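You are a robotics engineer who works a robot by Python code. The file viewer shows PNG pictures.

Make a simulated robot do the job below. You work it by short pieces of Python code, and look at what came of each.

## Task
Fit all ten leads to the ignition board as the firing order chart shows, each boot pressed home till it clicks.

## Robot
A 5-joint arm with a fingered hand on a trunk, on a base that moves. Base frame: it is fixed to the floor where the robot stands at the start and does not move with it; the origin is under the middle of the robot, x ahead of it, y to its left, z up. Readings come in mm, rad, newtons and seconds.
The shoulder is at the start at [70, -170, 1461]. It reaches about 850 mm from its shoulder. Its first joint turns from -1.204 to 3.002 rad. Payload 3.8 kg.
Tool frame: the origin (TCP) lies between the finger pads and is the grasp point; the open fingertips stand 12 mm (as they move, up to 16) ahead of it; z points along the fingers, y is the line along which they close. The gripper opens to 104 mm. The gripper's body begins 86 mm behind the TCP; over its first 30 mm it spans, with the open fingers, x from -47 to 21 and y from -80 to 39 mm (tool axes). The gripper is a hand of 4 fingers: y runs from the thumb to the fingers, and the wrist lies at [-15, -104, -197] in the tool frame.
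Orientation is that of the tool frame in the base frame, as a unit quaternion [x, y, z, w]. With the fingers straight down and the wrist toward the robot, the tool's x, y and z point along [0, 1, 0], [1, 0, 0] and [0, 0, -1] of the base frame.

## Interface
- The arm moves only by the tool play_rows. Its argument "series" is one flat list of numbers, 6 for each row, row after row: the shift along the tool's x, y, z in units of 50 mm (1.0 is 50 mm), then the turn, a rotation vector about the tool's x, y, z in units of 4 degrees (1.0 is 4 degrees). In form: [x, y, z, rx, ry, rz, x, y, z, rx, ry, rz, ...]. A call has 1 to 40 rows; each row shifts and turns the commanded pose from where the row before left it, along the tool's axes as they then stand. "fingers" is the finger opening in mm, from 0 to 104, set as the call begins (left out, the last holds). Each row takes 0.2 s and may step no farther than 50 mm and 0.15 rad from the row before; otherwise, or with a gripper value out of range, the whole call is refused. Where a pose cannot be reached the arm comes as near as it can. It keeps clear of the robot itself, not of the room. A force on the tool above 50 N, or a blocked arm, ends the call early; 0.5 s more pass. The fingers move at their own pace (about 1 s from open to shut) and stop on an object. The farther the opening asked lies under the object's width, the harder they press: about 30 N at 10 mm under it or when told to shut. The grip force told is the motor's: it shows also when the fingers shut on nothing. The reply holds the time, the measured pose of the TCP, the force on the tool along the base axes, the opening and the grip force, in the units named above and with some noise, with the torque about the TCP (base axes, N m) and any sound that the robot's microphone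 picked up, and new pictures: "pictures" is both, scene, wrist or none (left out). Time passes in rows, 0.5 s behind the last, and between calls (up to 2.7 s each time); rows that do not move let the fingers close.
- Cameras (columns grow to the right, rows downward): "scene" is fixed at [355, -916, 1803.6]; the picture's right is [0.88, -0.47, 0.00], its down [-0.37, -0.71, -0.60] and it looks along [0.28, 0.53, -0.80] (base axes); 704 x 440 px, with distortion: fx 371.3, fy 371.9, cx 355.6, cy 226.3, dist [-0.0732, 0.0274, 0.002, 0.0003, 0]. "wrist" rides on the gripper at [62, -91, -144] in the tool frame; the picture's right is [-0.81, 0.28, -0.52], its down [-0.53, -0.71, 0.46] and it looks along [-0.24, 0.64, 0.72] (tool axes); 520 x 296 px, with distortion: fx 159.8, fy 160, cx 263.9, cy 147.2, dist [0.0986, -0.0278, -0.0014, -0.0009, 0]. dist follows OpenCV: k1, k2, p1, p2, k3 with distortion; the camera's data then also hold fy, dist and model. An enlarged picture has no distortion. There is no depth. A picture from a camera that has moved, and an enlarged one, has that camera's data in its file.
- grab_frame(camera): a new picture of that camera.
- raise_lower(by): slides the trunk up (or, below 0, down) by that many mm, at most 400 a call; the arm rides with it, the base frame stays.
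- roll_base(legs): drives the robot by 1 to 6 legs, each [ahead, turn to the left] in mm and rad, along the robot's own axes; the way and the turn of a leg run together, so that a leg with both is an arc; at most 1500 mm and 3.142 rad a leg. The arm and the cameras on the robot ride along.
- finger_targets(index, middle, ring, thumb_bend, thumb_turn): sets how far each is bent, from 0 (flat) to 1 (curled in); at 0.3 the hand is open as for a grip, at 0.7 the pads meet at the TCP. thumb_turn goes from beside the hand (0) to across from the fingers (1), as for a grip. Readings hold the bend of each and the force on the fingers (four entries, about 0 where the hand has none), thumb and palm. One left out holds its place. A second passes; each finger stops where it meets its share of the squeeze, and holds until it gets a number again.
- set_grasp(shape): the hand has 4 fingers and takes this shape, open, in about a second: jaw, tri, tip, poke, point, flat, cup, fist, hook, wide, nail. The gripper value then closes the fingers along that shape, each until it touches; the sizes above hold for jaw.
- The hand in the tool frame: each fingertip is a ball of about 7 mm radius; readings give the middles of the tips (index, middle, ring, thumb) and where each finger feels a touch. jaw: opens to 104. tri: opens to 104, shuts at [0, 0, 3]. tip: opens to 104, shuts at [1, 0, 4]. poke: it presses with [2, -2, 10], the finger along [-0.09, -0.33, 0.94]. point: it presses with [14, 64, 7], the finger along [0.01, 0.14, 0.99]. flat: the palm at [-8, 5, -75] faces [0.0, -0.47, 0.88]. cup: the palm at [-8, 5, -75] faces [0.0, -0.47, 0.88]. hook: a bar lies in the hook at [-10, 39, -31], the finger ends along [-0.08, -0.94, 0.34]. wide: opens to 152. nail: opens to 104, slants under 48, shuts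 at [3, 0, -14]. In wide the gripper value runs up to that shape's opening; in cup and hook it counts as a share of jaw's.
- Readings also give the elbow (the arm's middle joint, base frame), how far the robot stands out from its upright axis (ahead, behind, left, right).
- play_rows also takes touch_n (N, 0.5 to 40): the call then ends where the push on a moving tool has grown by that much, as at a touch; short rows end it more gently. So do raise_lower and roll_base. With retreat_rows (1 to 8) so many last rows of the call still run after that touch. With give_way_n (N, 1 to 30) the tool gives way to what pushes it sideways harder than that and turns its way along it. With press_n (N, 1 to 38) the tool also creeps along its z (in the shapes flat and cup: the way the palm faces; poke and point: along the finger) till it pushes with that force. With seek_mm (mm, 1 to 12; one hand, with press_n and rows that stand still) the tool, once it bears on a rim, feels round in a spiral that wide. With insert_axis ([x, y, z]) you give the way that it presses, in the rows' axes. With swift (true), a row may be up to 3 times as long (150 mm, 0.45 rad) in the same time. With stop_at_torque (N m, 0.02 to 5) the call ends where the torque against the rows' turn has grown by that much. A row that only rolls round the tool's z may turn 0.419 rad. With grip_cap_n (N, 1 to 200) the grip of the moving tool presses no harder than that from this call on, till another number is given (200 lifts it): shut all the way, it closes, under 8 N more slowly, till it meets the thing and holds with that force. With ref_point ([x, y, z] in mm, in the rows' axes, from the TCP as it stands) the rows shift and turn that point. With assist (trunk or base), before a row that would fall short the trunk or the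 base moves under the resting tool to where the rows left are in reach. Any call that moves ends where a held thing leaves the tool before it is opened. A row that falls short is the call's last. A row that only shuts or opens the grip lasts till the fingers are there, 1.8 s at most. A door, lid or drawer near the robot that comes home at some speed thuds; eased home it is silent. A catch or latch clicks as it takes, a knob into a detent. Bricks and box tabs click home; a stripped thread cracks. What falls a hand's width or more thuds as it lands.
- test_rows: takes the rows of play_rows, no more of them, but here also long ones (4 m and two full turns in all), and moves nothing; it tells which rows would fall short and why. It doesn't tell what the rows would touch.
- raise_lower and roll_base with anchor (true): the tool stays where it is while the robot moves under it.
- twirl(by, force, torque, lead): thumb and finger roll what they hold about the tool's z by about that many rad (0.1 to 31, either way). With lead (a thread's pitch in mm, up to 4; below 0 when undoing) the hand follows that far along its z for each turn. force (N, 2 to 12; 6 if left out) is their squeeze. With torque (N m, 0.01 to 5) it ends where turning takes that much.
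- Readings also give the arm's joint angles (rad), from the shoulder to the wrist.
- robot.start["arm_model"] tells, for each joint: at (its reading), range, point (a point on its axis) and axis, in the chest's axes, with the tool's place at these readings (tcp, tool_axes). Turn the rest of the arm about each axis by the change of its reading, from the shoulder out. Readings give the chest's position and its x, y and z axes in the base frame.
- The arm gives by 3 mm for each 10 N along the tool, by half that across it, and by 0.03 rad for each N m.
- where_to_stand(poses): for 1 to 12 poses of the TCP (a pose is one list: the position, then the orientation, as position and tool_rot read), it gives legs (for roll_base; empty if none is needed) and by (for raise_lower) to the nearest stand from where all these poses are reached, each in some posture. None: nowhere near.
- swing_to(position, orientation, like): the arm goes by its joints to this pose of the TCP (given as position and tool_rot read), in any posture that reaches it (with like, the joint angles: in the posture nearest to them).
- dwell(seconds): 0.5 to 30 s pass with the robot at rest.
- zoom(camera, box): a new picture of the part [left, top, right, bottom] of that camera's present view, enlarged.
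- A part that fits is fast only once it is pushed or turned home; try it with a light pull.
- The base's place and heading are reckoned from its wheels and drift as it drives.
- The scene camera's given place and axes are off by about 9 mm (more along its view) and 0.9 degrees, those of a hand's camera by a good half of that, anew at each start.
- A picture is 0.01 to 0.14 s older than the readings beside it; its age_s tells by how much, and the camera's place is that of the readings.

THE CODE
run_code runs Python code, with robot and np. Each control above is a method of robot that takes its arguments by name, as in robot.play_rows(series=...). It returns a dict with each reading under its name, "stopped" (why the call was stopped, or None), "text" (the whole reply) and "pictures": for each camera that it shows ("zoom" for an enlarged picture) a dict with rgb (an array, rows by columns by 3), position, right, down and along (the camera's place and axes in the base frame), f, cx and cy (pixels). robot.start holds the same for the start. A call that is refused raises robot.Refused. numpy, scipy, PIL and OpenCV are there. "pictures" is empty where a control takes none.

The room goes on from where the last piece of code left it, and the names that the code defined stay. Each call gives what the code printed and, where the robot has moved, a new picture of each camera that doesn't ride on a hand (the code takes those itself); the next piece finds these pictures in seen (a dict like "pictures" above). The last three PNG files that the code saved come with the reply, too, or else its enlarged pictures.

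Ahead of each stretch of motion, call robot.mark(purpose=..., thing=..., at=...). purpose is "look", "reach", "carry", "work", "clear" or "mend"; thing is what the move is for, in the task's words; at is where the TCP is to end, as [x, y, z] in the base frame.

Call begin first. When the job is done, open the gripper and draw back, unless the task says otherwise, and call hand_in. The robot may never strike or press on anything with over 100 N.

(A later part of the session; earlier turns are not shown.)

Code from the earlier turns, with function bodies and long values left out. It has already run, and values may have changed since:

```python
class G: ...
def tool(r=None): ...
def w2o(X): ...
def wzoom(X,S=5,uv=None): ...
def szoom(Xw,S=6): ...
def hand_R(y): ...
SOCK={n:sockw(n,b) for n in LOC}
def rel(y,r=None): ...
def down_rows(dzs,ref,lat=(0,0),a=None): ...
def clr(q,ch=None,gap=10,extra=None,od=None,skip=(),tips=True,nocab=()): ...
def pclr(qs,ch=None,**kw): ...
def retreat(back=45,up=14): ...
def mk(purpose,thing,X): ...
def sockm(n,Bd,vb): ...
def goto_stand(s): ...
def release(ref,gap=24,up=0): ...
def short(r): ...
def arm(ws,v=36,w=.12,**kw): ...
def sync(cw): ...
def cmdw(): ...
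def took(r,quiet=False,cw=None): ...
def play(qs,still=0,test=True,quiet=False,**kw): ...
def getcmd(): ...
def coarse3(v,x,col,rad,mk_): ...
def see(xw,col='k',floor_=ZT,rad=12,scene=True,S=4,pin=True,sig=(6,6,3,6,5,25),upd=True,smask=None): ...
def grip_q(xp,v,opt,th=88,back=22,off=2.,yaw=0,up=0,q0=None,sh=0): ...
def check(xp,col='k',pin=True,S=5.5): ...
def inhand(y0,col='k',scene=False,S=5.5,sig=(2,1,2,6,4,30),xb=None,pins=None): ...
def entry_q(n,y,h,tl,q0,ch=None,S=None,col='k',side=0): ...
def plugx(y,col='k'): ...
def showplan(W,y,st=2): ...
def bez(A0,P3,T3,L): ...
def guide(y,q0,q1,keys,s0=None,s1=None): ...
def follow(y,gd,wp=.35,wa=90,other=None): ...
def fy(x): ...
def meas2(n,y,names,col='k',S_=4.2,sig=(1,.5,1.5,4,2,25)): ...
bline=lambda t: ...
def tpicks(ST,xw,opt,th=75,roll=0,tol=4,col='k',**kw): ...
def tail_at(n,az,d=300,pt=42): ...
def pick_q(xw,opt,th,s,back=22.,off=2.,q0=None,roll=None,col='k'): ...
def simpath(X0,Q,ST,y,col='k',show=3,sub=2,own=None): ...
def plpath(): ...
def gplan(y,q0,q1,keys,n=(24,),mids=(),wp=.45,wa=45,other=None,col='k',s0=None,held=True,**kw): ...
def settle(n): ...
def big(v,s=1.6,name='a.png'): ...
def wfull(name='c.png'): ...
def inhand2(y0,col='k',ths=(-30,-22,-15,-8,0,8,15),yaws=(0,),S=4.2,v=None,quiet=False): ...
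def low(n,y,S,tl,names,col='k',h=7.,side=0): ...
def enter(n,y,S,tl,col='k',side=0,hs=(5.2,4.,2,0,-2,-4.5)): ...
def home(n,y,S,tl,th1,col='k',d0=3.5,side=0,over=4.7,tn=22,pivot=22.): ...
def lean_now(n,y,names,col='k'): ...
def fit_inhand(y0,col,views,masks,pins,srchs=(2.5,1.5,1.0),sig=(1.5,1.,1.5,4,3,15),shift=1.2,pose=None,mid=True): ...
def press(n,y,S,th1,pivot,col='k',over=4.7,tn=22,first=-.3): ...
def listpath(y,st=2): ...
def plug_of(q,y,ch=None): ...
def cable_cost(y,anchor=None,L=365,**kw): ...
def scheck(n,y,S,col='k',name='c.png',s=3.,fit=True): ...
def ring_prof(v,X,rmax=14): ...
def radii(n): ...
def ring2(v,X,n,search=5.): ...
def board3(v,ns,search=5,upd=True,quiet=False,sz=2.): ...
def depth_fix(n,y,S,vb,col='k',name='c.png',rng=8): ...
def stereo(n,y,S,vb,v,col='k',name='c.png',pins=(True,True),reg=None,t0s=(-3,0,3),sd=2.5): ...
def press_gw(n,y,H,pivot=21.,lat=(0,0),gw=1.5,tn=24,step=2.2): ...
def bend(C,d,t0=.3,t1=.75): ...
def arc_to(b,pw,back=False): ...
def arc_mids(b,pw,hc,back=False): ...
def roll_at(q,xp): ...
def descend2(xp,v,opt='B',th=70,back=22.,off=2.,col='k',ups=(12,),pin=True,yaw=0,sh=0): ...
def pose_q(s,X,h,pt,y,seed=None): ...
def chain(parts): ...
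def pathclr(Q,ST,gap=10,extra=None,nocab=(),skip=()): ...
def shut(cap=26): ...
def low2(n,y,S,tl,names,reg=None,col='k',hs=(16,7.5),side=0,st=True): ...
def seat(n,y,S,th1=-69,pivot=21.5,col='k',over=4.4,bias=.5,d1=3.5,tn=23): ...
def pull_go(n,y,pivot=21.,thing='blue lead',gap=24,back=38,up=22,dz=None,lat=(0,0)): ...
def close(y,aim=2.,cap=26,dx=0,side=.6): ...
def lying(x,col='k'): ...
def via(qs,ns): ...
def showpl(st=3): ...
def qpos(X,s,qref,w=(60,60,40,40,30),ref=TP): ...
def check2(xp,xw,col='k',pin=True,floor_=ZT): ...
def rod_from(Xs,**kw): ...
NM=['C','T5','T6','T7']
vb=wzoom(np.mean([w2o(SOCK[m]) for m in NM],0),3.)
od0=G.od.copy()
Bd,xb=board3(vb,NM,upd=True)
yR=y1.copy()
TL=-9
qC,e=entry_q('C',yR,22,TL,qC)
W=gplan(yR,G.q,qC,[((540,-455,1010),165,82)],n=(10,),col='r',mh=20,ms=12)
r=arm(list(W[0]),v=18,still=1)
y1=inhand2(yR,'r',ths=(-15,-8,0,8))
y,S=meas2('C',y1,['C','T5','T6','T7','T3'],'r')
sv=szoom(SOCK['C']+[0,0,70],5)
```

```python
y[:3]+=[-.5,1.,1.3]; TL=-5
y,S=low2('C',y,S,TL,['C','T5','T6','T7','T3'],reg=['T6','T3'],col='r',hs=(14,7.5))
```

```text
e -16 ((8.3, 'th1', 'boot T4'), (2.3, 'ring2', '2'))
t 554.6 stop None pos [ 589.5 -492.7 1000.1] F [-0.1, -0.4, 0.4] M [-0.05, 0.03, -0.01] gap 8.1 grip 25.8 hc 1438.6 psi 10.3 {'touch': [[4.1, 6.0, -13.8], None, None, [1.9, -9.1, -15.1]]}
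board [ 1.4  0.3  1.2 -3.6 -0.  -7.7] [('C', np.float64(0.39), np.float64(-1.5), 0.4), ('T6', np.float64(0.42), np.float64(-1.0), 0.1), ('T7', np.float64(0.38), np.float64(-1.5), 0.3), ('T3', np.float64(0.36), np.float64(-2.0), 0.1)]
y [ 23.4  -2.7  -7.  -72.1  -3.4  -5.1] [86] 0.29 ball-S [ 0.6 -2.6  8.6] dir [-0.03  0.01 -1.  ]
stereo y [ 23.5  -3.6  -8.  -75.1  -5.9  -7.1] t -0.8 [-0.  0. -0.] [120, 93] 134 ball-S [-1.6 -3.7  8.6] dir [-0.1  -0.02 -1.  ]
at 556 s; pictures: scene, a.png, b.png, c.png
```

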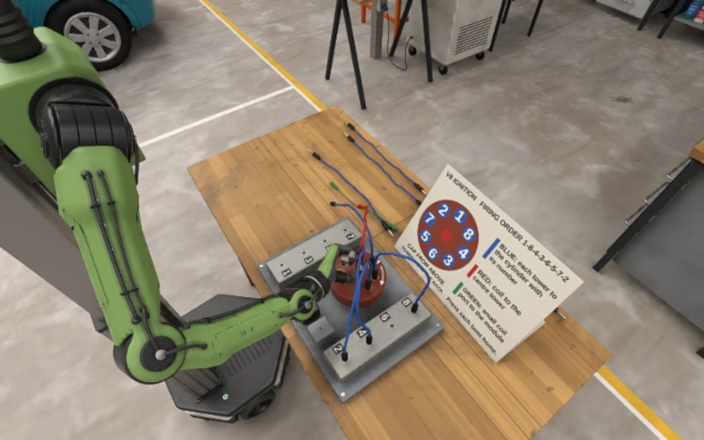

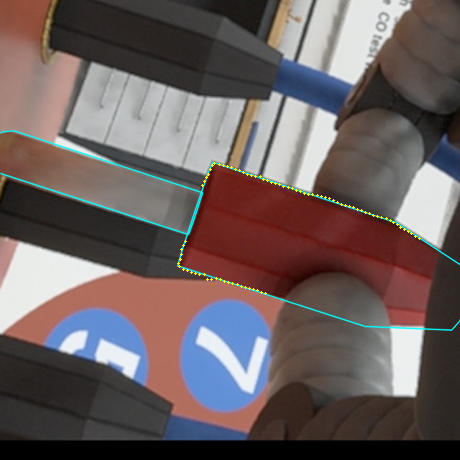

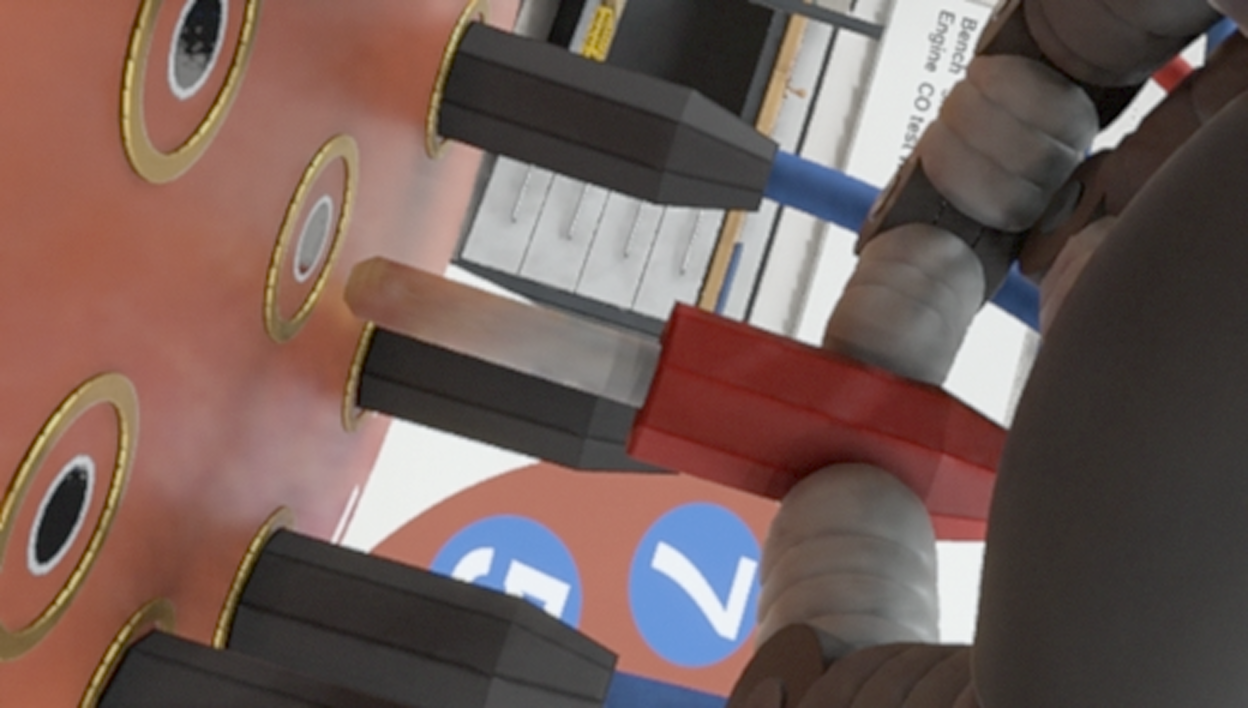

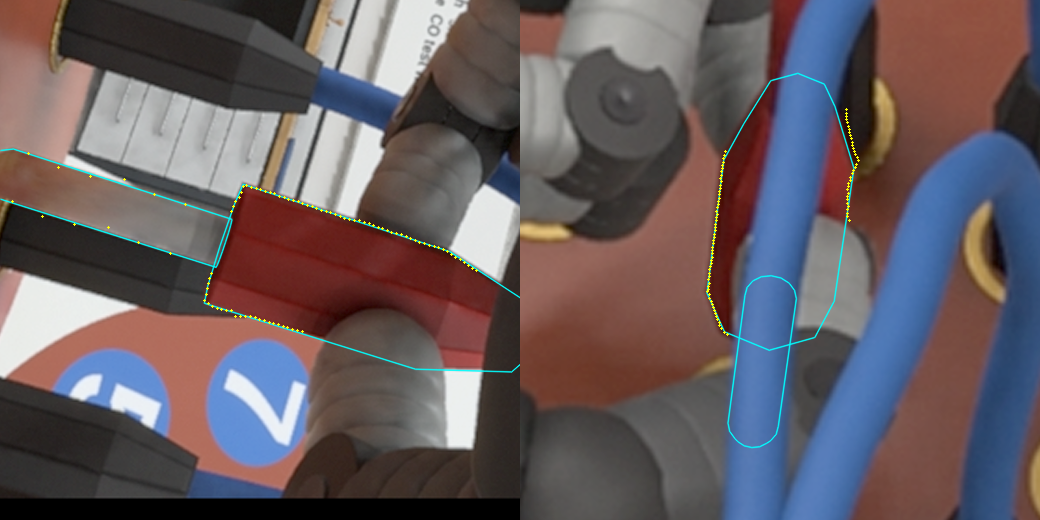

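```python
mk('work','red lead in the centre tower',S+[0,0,22])
r=enter('C',y,S,-5,'r',hs=(6.5,5.2,4.,2,0,-2,-4.5))
```

```text
t 558.1 stop None pos [ 591.2 -492.2  989.3] F [-0.1, -1.1, 0.3] M [-0.05, 0.02, 0.0] gap 8.0 grip 26.4 hc 1438.2 psi 10.3 {'touch': [[4.3, 6.2, -14.1], None, None, [3.3, -10.1, -15.1]]}
ball-S [-0.1 -0.  -4.4]
at 558 s; pictures: scene, b.png
```

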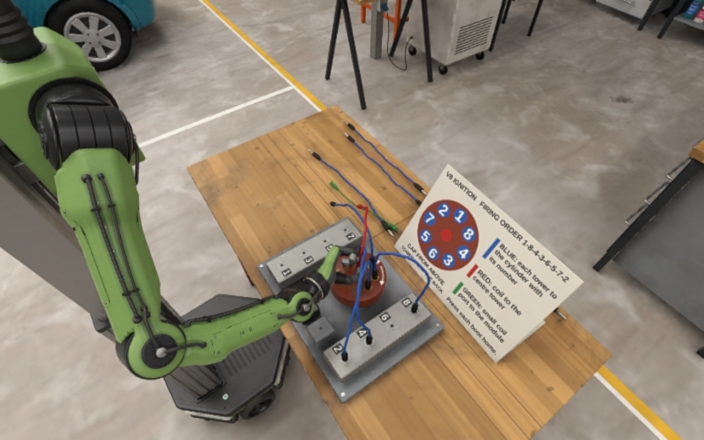

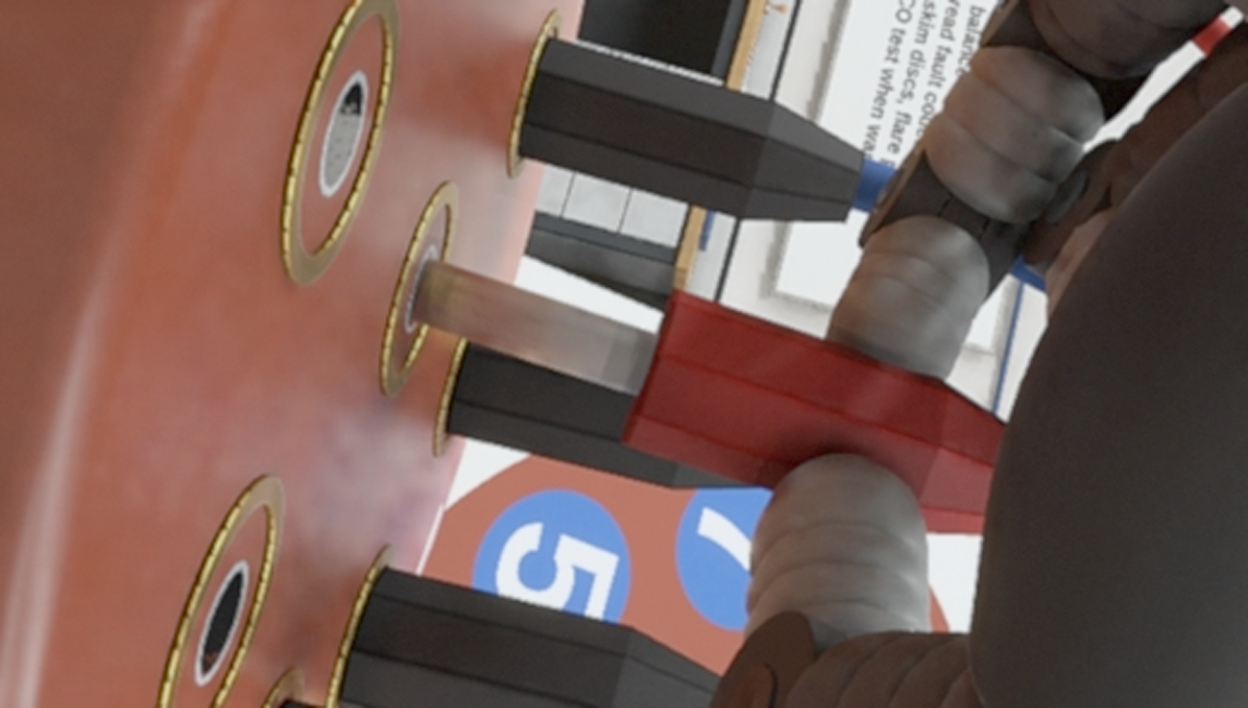

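```python
y2,r=seat('C',y,S,th1=-69,pivot=21.5,col='r'); print(r['text'][-400:] if r.get('heard') else '')
```

```text
t 559.4 stop None pos [ 588.3 -489.1  981.2] F [0.7, -1.0, 4.1] M [-0.08, 0.03, 0.06] gap 8.1 grip 25.4 hc 1438.2 psi 10.3 {'mean force': [0.4, -0.8, 3.94], 'touch': [[4.2, 6.2, -14.4], None, None, [2.6, -9.5, -14.0]]}
t 561.2 stop stopped in row 6: the force on the tool changed by as much as was asked; the commanded pose now lies on the row's line, as far along as the tool got pos [ 587.5 -490.2  976.1] F [-1.5, -3.5, 7.1] M [-0.04, 0.1, 0.06] gap 8.4 grip 25.9 hc 1437.9 psi 10.3 {'mean force': [0.47, -4.27, 14.53], 'touch': [[3.3, 6.3, -14.1], None, None, [3.0, -8.8, -13.7]], 'stopped in row 6': "the force on the tool changed by as much as was asked; the commanded pose now lies on the row's line, as far along as the tool got"}
front-S [1.1 1.2 9. ] lat [ 0.1 -0.2]
at 561 s; pictures: scene, b.png
```

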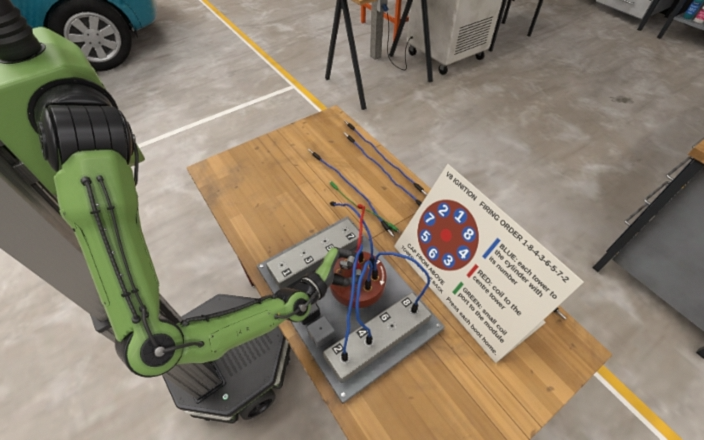

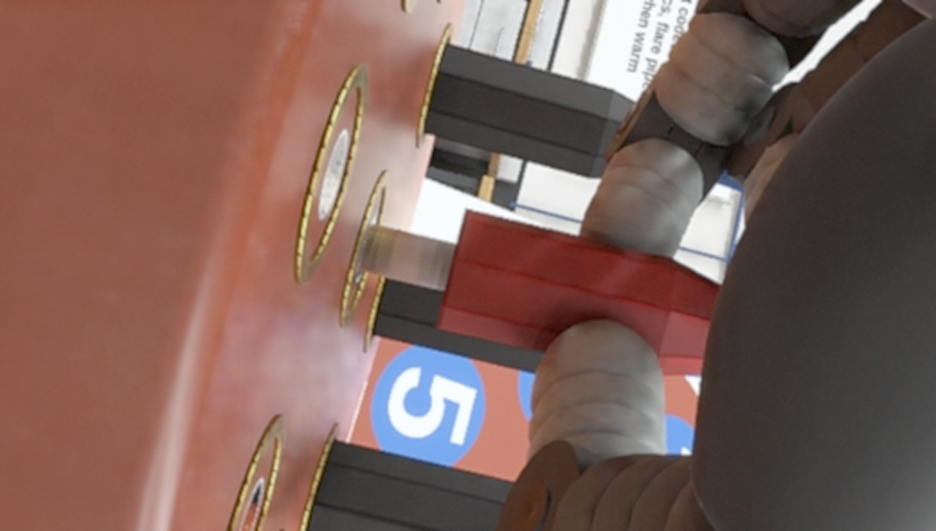

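```python
def press_on(n,y2,S,pivot=21.5,lat=(0,0),over=4.4,tn=22,first=-.5):
    ref=y2[:3]-pivot*hand_R(y2)[:,0]; pm,Rm=cmdw(); H=(pm+Rm@ref)[2]-S[2]-pivot+over
    qs=down_rows(np.r_[first,np.linspace(0,H,int(np.ceil(H/2.5))+1)[1:]],ref,lat=lat); r=play(qs,touch_n=tn,still=2,test=False)
    p,R=tool(); G.v=wzoom(p+R@(y2[:3]-hand_R(y2)[:,0]*2),4.2); big(G.v,1.8,'b.png'); pm,Rm=cmdw(); print('front-S',(pm+Rm@y2[:3]-S).round(1)); return r
r=press_on('C',y2,S,lat=(.1,-2.0),tn=18)
```

```text
t 563.1 stop stopped in row 7: the force on the tool changed by as much as was asked; the commanded pose now lies on the row's line, as far along as the tool got pos [ 588.4 -489.6  974.6] F [-3.5, -4.4, 7.3] M [0.12, 0.06, 0.12] gap 8.3 grip 25.6 hc 1438.4 psi 10.3 {'touch': [[4.1, 6.4, -13.0], None, None, [1.0, -9.1, -14.2]], 'stopped in row 7': "the force on the tool changed by as much as was asked; the commanded pose now lies on the row's line, as far along as the tool got"}
front-S [2.5 0.4 7.1]
at 563 s; pictures: scene, b.png
```

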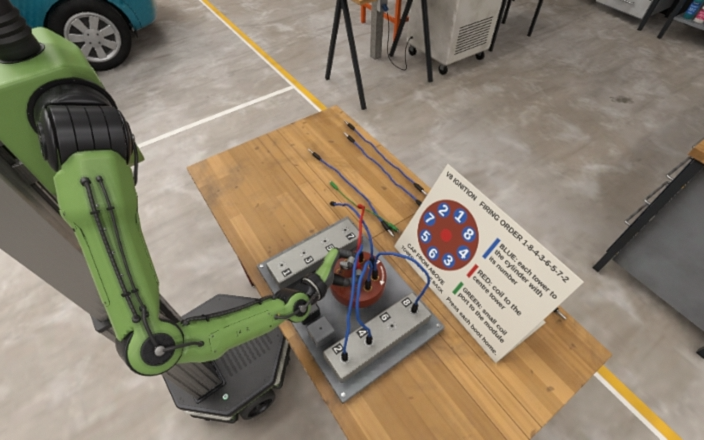

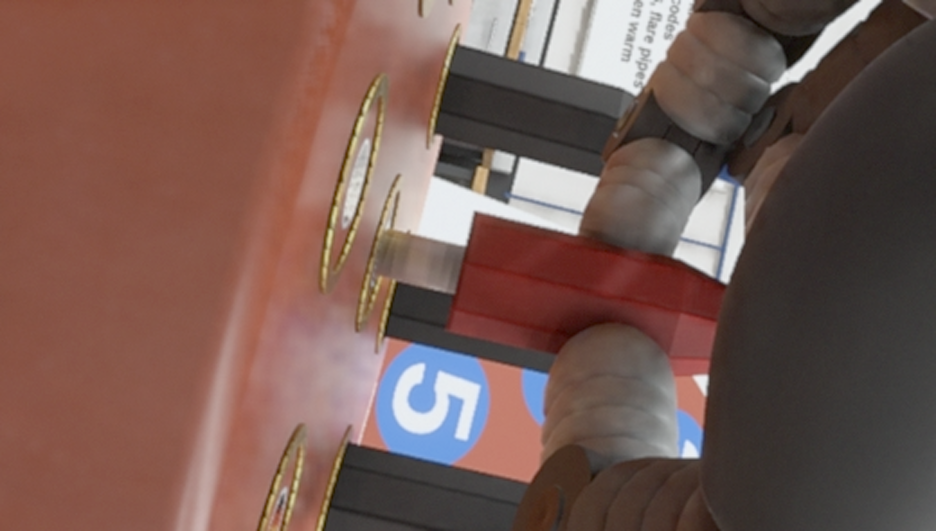

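```python
print(G.last['finger forces'],G.last['fingertips'],clr(G.q,skip=('boot C',)))
ref=y2[:3]-21.5*hand_R(y2)[:,0]
r=play(down_rows([-1.2],ref,lat=(-2.0,-2.0)),still=3,test=False); print(r['finger forces'],r['fingertips']); pm,Rm=cmdw(); print('front-S',(pm+Rm@y2[:3]-S).round(1))
p,R=tool(); G.v=wzoom(p+R@(y2[:3]-hand_R(y2)[:,0]*2),4.2); big(G.v,1.8,'b.png')
sv=szoom(SOCK['C']+[0,0,40],6); big(sv,1.8,'c.png')
```

```text
[24.3, 0.0, 0.0, 0.0, 29.7, 0.1] [[4.0, 10.1, -14.0], [-9.5, -2.4, -58.5], [-25.0, -3.8, -66.0], [1.1, -13.7, -15.7]] ((4.1, 'idx1', 'boot T2'), (8.6, 'idx1', '2'))
t 564.0 stop None pos [ 587.2 -490.3  975.8] F [-1.8, -0.1, 4.9] M [0.08, 0.07, 0.02] gap 8.2 grip 26.3 hc 1440.0 psi 10.4 {'mean force': [-1.72, -0.02, 4.74], 'touch': [[3.7, 6.8, -14.4], None, None, [0.9, -9.2, -15.2]]}
[26.5, 0.0, 0.0, 0.0, 26.6, 0.0] [[4.0, 10.1, -14.0], [-9.5, -2.4, -58.5], [-25.0, -3.8, -66.0], [1.2, -12.4, -15.5]]
front-S [ 0.5 -1.6  8.3]
at 564 s; pictures: scene, b.png, c.png
```

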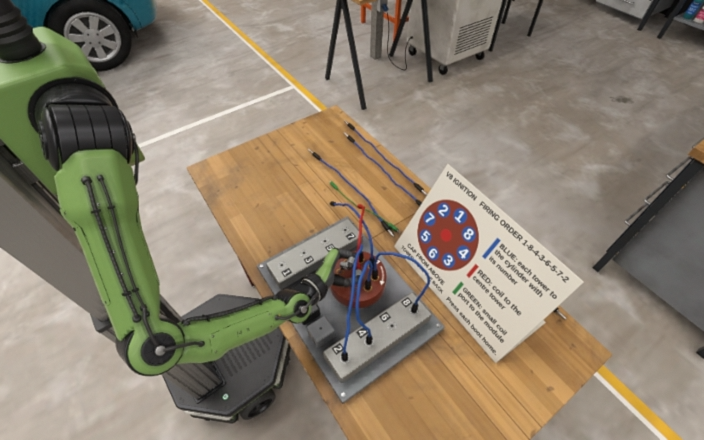

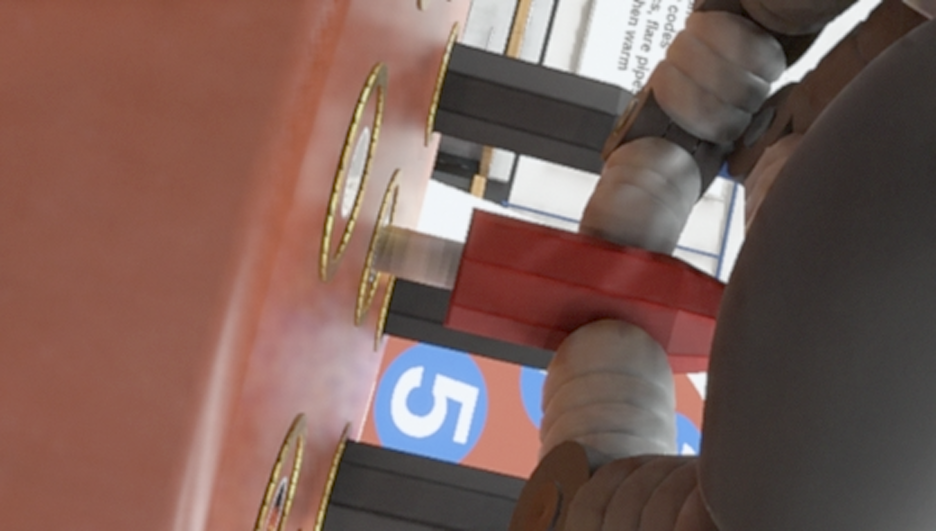

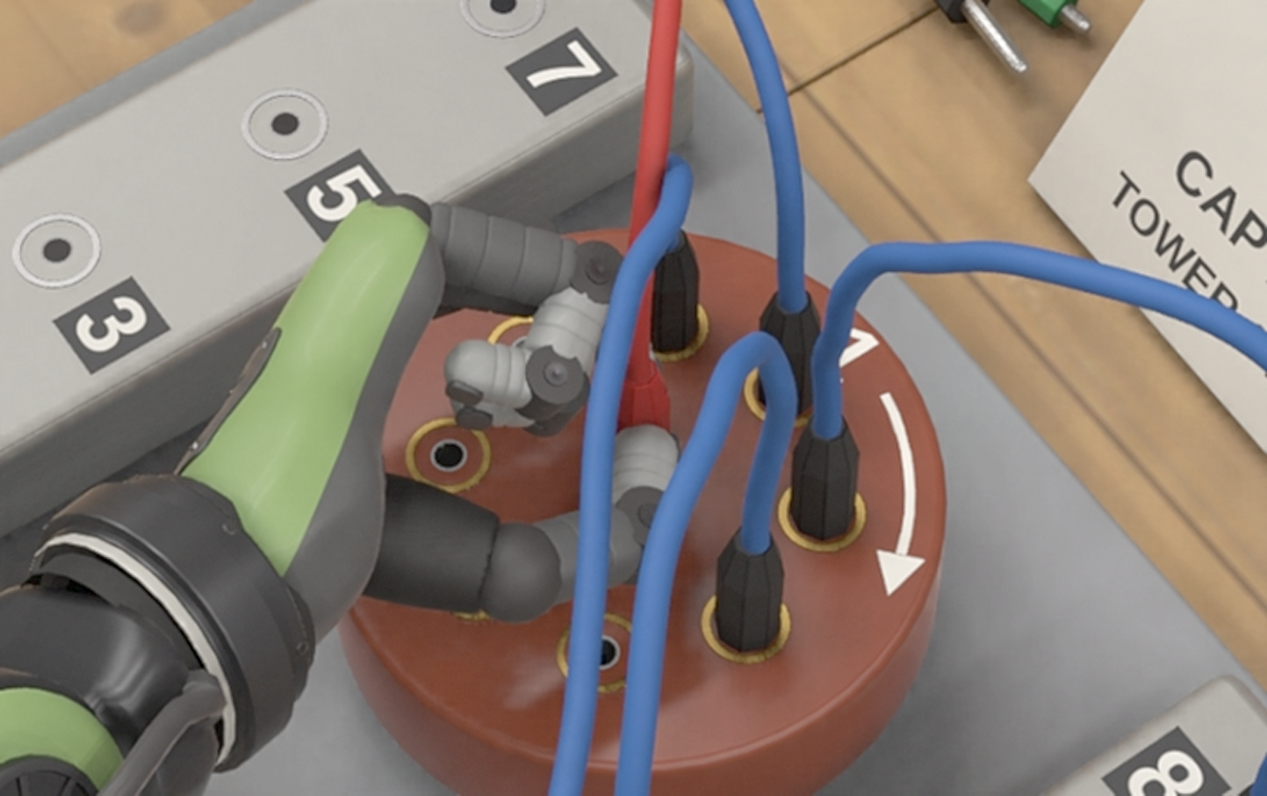

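```python
r=press_on('C',y2,S,lat=(-1.6,-.4),tn=17,first=-.2); print(r['finger forces'],r['fingertips'],r.get('heard'))
```

```text
t 565.8 stop stopped in row 6: the force on the tool changed by as much as was asked; the commanded pose now lies on the row's line, as far along as the tool got pos [ 587.1 -488.9  973.2] F [-0.4, -4.0, 5.8] M [0.06, 0.09, 0.05] gap 7.7 grip 26.2 hc 1438.1 psi 10.3 {'touch': [[4.0, 6.8, -14.8], None, None, [1.6, -8.8, -15.5]], 'stopped in row 6': "the force on the tool changed by as much as was asked; the commanded pose now lies on the row's line, as far along as the tool got"}
front-S [0.6 0.9 5.9]
[24.8, 0.1, 0.1, 0.0, 29.2, 0.1] [[4.0, 10.1, -14.0], [-9.5, -2.4, -58.5], [-25.0, -3.8, -66.0], [0.6, -12.8, -15.1]] None
at 566 s; pictures: scene, b.png
```

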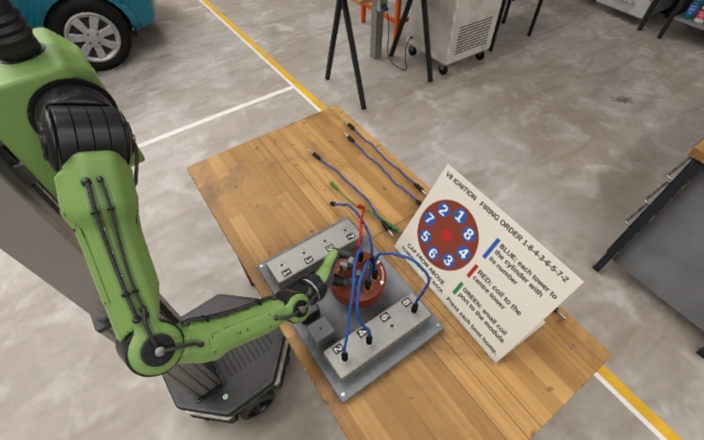

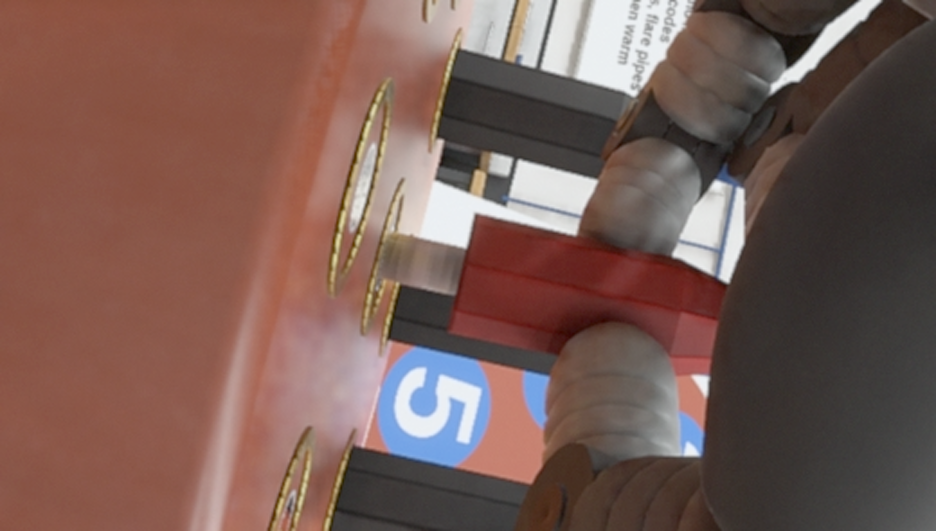

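```python
def step_press(ref,dz,lat,n=1,tn=None):
    kw=dict(touch_n=tn) if tn else {}
    r=play(down_rows(list(np.linspace(0,dz,n+1)[1:]),ref,lat=lat),still=2,test=False,**kw); pm,Rm=cmdw(); return r
r=step_press(ref,.8,(-.2,-3.2)); pm,Rm=cmdw(); print('front-S',(pm+Rm@y2[:3]-S).round(1),r['finger forces'],r['fingertips'])
p,R=tool(); G.v=wzoom(p+R@(y2[:3]-hand_R(y2)[:,0]*2),4.2); big(G.v,1.8,'b.png')
```

```text
t 566.6 stop None pos [ 587.5 -490.3  974.4] F [-2.1, 0.2, 6.2] M [0.07, 0.04, -0.01] gap 8.1 grip 26.1 hc 1438.7 psi 10.4 {'mean force': [-1.8, 0.33, 5.98], 'touch': [[4.1, 6.7, -14.2], None, None, [0.7, -9.0, -15.1]]}
front-S [ 0.5 -2.3  5. ] [26.7, 0.0, 0.0, 0.1, 27.0, 0.0] [[4.0, 10.1, -14.0], [-9.5, -2.4, -58.5], [-25.0, -3.8, -66.0], [0.6, -12.7, -14.7]]
at 567 s; pictures: scene, b.png
```

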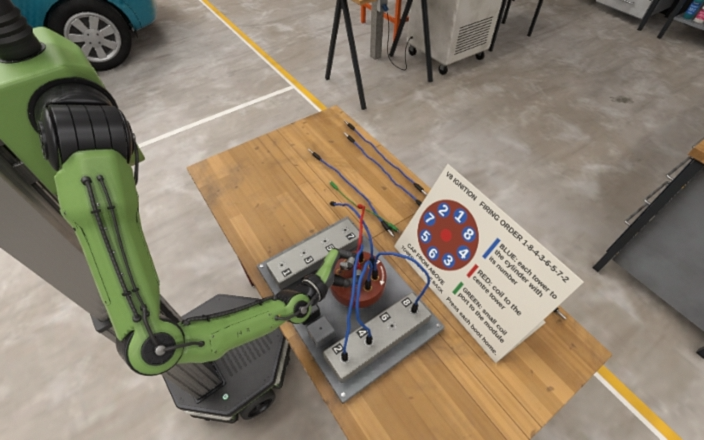

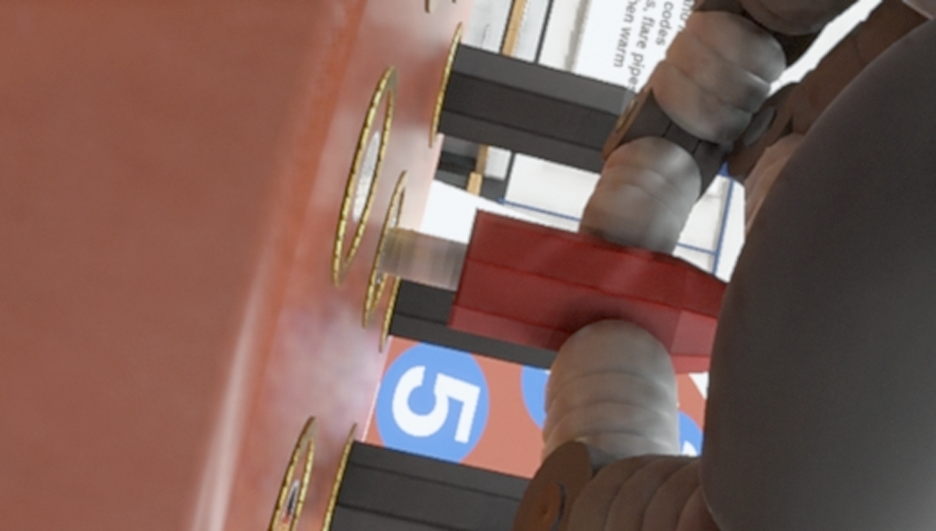

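```python
r=step_press(ref,1.5,(-1.6,-.4)); pm,Rm=cmdw(); print('front-S',(pm+Rm@y2[:3]-S).round(1),r['finger forces'],r['fingertips'],S)
p,R=tool(); G.v=wzoom(p+R@(y2[:3]-hand_R(y2)[:,0]*2),4.2); big(G.v,1.8,'b.png')
```

```text
t 567.3 stop None pos [ 587.3 -490.6  974.2] F [-0.5, 3.5, 8.7] M [0.12, 0.11, -0.01] gap 8.1 grip 26.2 hc 1438.8 psi 10.4 {'mean force': [0.35, 1.94, 8.25], 'touch': [[4.4, 6.0, -13.9], None, None, [1.0, -8.2, -14.6]]}
front-S [-1.2 -2.7  3.6] [27.4, 0.0, 0.1, 0.0, 25.4, 0.0] [[4.0, 10.1, -14.0], [-9.5, -2.4, -58.5], [-25.0, -3.8, -66.0], [0.7, -13.3, -16.3]] [ 574.   -487.48  946.4 ]
at 567 s; pictures: scene, b.png
```

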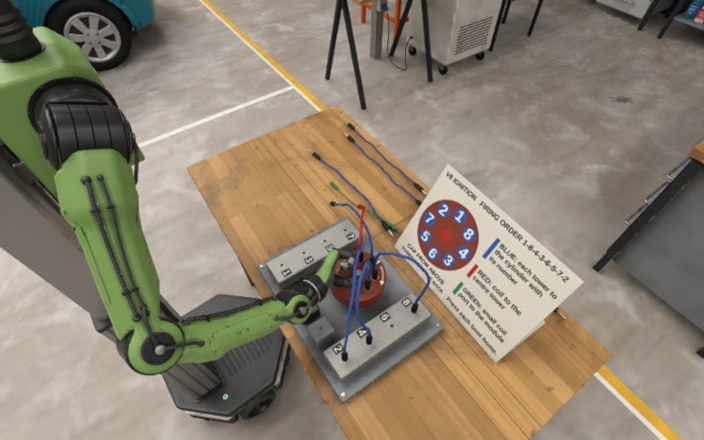

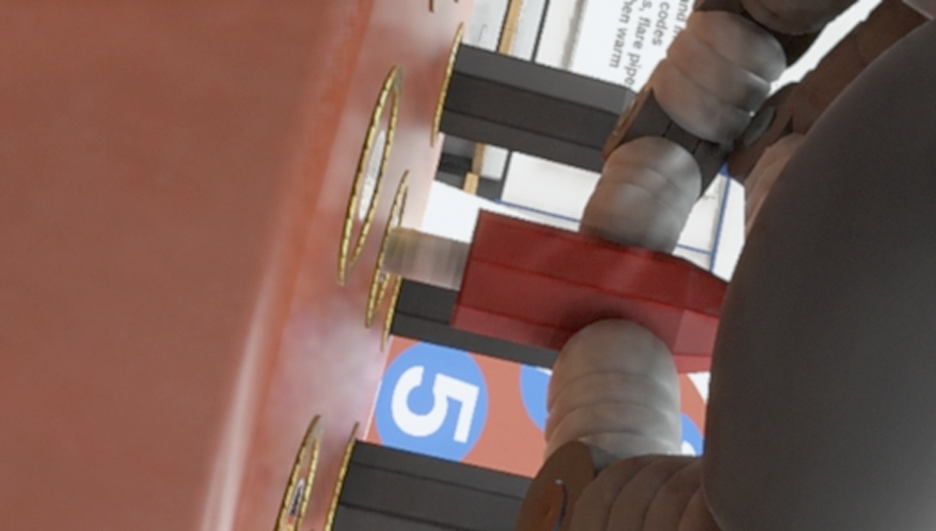

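```python
r=step_press(ref,2.4,(0.1,.6)); pm,Rm=cmdw(); print('front-S',(pm+Rm@y2[:3]-S).round(1),r['finger forces'],r['fingertips'],r.get('heard'))
p,R=tool(); G.v=wzoom(p+R@(y2[:3]-hand_R(y2)[:,0]*2),4.2); big(G.v,1.8,'b.png')
```

```text
t 568.0 stop None pos [ 588.  -490.7  971.5] F [-1.0, -0.2, 13.8] M [0.1, 0.14, 0.01] gap 8.1 grip 26.3 hc 1438.8 psi 10.3 {'mean force': [-0.29, -0.51, 13.5], 'touch': [[4.6, 7.1, -13.8], None, None, [0.3, -8.5, -15.9]]}
front-S [-1.5 -2.2  1.6] [26.1, 0.0, 0.1, 0.0, 27.6, 0.0] [[4.0, 10.1, -14.0], [-9.5, -2.4, -58.5], [-25.0, -3.8, -66.0], [0.7, -13.3, -16.3]] None
at 568 s; pictures: scene, b.png
```

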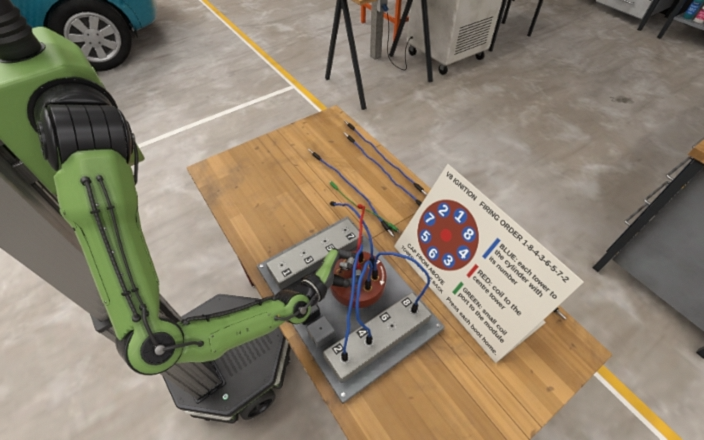

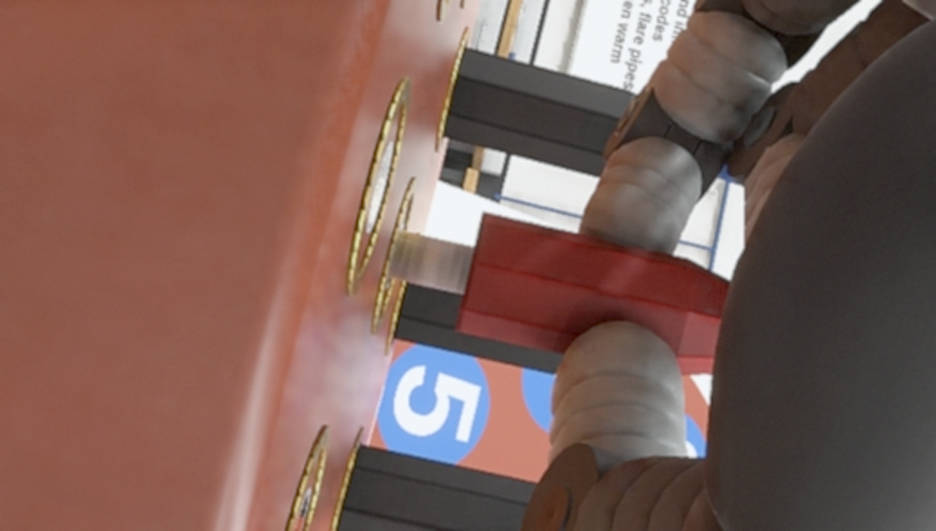

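```python
r=robot.grab_frame(camera='wrist'); print([k_ for k_ in r.keys()]); print(r['text'][:600]); print(G.last['text'][:1500])
```

```text
['stopped', 'text', 'taken', 'pictures']
taken
time_s: 568.0
position: [588.0, -490.7, 971.5]
tool_rot: [0.169, 0.803, -0.045, 0.569]
wrist_force: [-1.0, -0.2, 13.8]
mean force: [-0.29, -0.51, 13.5]
moment: [0.1, 0.14, 0.01]
finger_gap: 8.1
finger_force: 26.3
shape: nail
bend: [0.75, 1.0, 1.0, 0.5, 1.0]
finger forces: [26.1, 0.0, 0.1, 0.0, 27.6, 0.0]
fingertips: [[4.0, 10.1, -14.0], [-9.5, -2.4, -58.5], [-25.0, -3.8, -66.0], [0.7, -13.3, -16.3]]
touch: [[4.6, 7.1, -13.8], -, -, [0.3, -8.5, -15.9]]
joint angles: [-0.447, 0.675, 0.0, 1.559, 0.0, 0.314, -0.639]
elbow: [138.2, -564.1, 1185.6]
joints allow a turn about the tool's z of: [0.0, 0.0]
trunk travel left (down, up): [-891.0, 49.0]
robot x, y, heading: [88.9, -188.0, 0.179]
stands out: [448.0, 272.0, 309.0, 462.0]
chest position: [83.4, -183.6, 1438.8]
chest axes: [[0.9838, 0.1792, 0.0012], [-0.1792, 0.9838, -0.0008], [-0.0013, 0.0006, 1.0]]
at 568 s; pictures: none, as the robot has not moved
```

```python
r=step_press(ref,.7,(-1.0,-1.3)); pm,Rm=cmdw(); print('front-S',(pm+Rm@y2[:3]-S).round(1),r['finger forces'],r['fingertips'],r.get('heard'))
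p,R=tool(); G.v=wzoom(p+R@(y2[:3]-hand_R(y2)[:,0]*2),4.2); big(G.v,1.8,'b.png')
```

```text
t 568.7 stop None pos [ 588.  -490.9  971.3] F [0.5, 0.9, 14.5] M [0.13, 0.17, 0.01] gap 8.1 grip 26.2 hc 1438.7 psi 10.4 {'mean force': [-0.04, 0.48, 13.53], 'touch': [[3.7, 7.2, -13.8], None, None, [0.2, -7.7, -14.8]]}
front-S [-2.4 -3.5  0.8] [26.6, 0.1, 0.0, 0.0, 26.1, 0.0] [[4.1, 10.7, -14.6], [-9.5, -2.4, -58.5], [-25.0, -3.8, -66.0], [0.7, -13.3, -16.3]] None
at 569 s; pictures: scene, b.png
```

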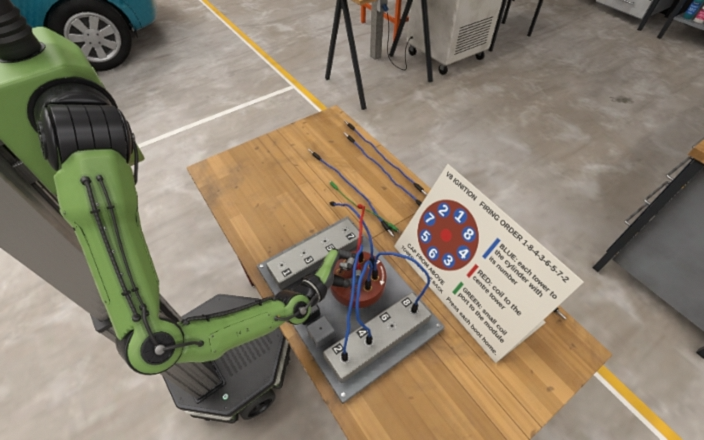

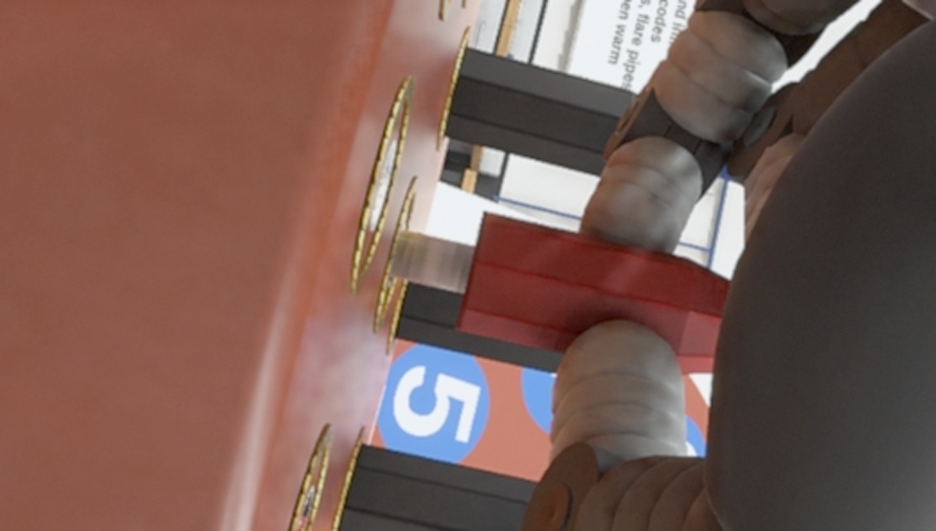

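```python
r=step_press(ref,.4,(-.8,-2.0)); pm,Rm=cmdw(); print('front-S',(pm+Rm@y2[:3]-S).round(1),r['finger forces'],r['fingertips'],r.get('heard'))
p,R=tool(); G.v=wzoom(p+R@(y2[:3]-hand_R(y2)[:,0]*2),4.2); big(G.v,1.8,'b.png')
```

```text
t 569.5 stop None pos [ 586.5 -493.   969.7] F [2.0, 2.9, 9.6] M [0.12, 0.12, -0.05] gap 7.6 grip 26.2 hc 1438.7 psi 10.4 {'mean force': [1.13, 3.46, 9.68], 'touch': [[3.9, 6.9, -13.8], None, None, [0.4, -8.1, -15.0]]}
front-S [-2.8 -5.4  0. ] [27.5, 0.0, 0.1, 0.0, 24.3, 0.0] [[4.1, 10.7, -14.6], [-9.5, -2.4, -58.5], [-25.0, -3.8, -66.0], [0.7, -13.3, -16.3]] None
at 570 s; pictures: scene, b.png
```

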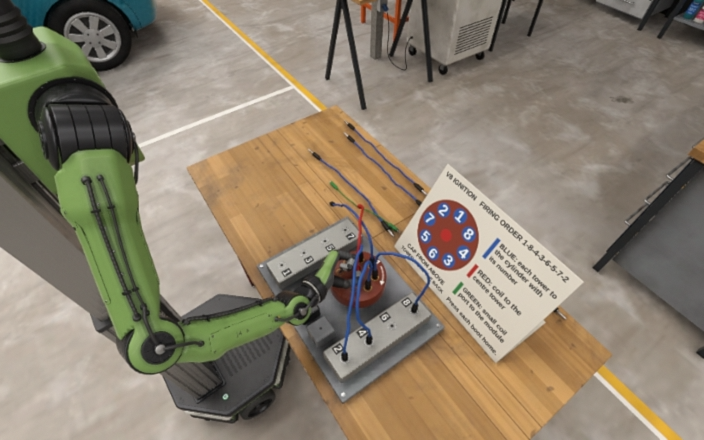

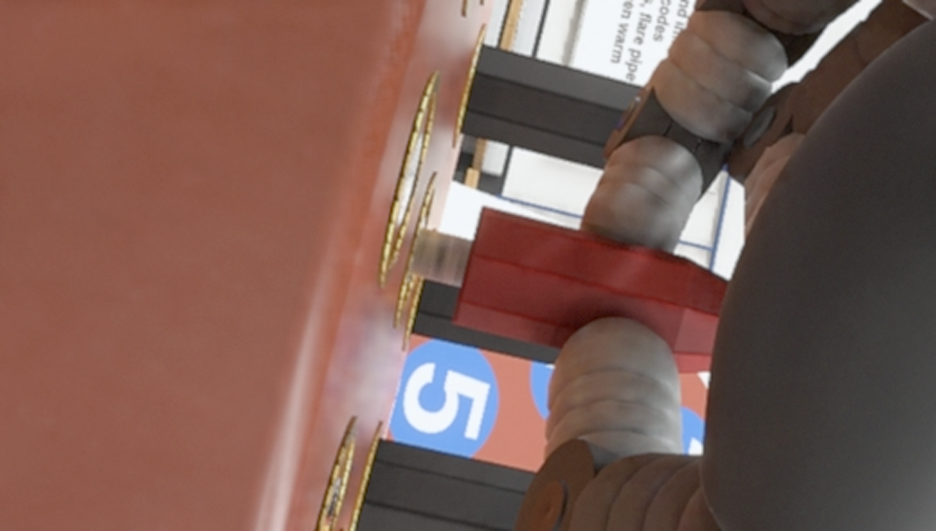

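```python
r=step_press(ref,8.2,(0,.2),n=4,tn=15); pm,Rm=cmdw(); print('front-S',(pm+Rm@y2[:3]-S).round(1),r['finger forces'],r['fingertips'],r.get('heard'))
p,R=tool(); G.v=wzoom(p+R@(y2[:3]-hand_R(y2)[:,0]*2),4.2); big(G.v,1.8,'b.png')
```

```text
t 571.3 stop None pos [ 586.7 -491.9  961.9] F [1.3, 4.1, 10.1] M [0.11, 0.11, -0.08] gap 8.6 grip 26.2 hc 1438.7 psi 10.3 {'mean force': [1.35, 3.68, 10.24], 'touch': [[2.3, 7.3, -13.8], None, None, [-0.4, -8.3, -15.6]], 'heard': 'snap'}
front-S [-2.8 -5.2 -8.2] [27.8, 0.0, 0.1, 0.1, 23.4, 0.0] [[2.8, 11.4, -14.0], [-9.5, -2.4, -58.5], [-25.0, -3.8, -66.0], [0.7, -13.3, -16.3]] snap
at 571 s; pictures: scene, b.png
```

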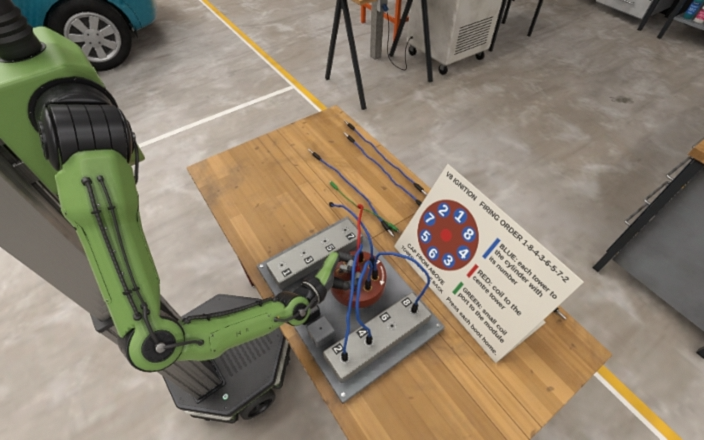

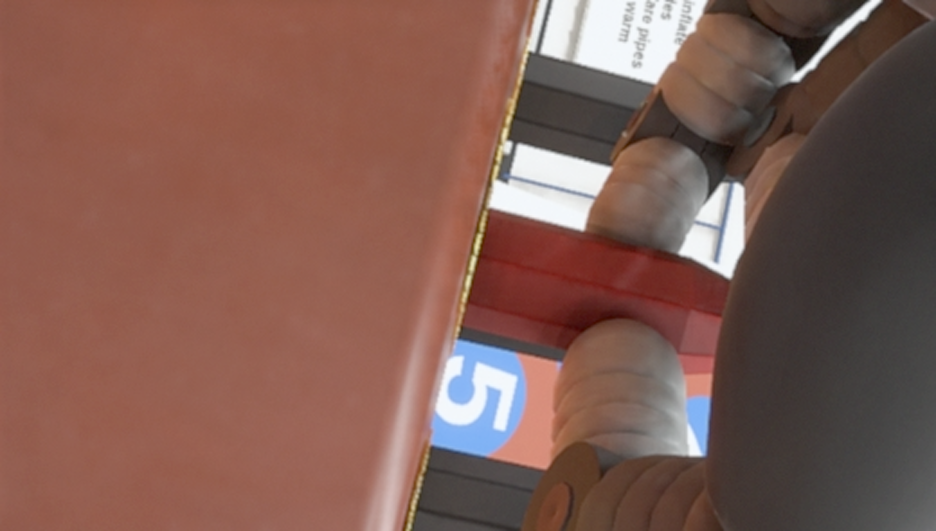

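```python
print(pclr([G.q]+retreat(42,16),gap=20))
ok=pull_go('C',y2,21.5,'red lead',gap=20,back=42,up=16,lat=(.8,2.4)); print(ok,G.done)
sv=szoom(np.array([620,-380,980.]),3.6); big(sv,1.8,'c.png')
```

```text
((-0.4, 'cam', 'coil', 0), (17.2, 'ring3', '2', 0))
t 572.6 stop None pos [ 585.9 -491.5  964.3] F [0.3, 4.6, -3.9] M [0.09, -0.1, -0.03] gap 8.4 grip 25.6 hc 1438.3 psi 10.3 {'mean force': [1.57, 4.07, -3.96], 'touch': [[4.0, 7.3, -14.9], None, None, [1.5, -8.0, -15.3]]}
((9.9, 'idx0', 'boot C', 0), (26.2, 'ring3', '2', 0))
t 576.8 stop None pos [ 544.3 -476.7  985.1] F [-0.2, 0.3, -0.1] M [0.02, 0.04, -0.01] gap 20.8 grip 0.0 hc 1438.2 psi 10.3 
True ['T1', 'c8', 'T8', 'T4', 'c4', 'T2', 'c2', 'C']
at 577 s; pictures: scene, c.png
```

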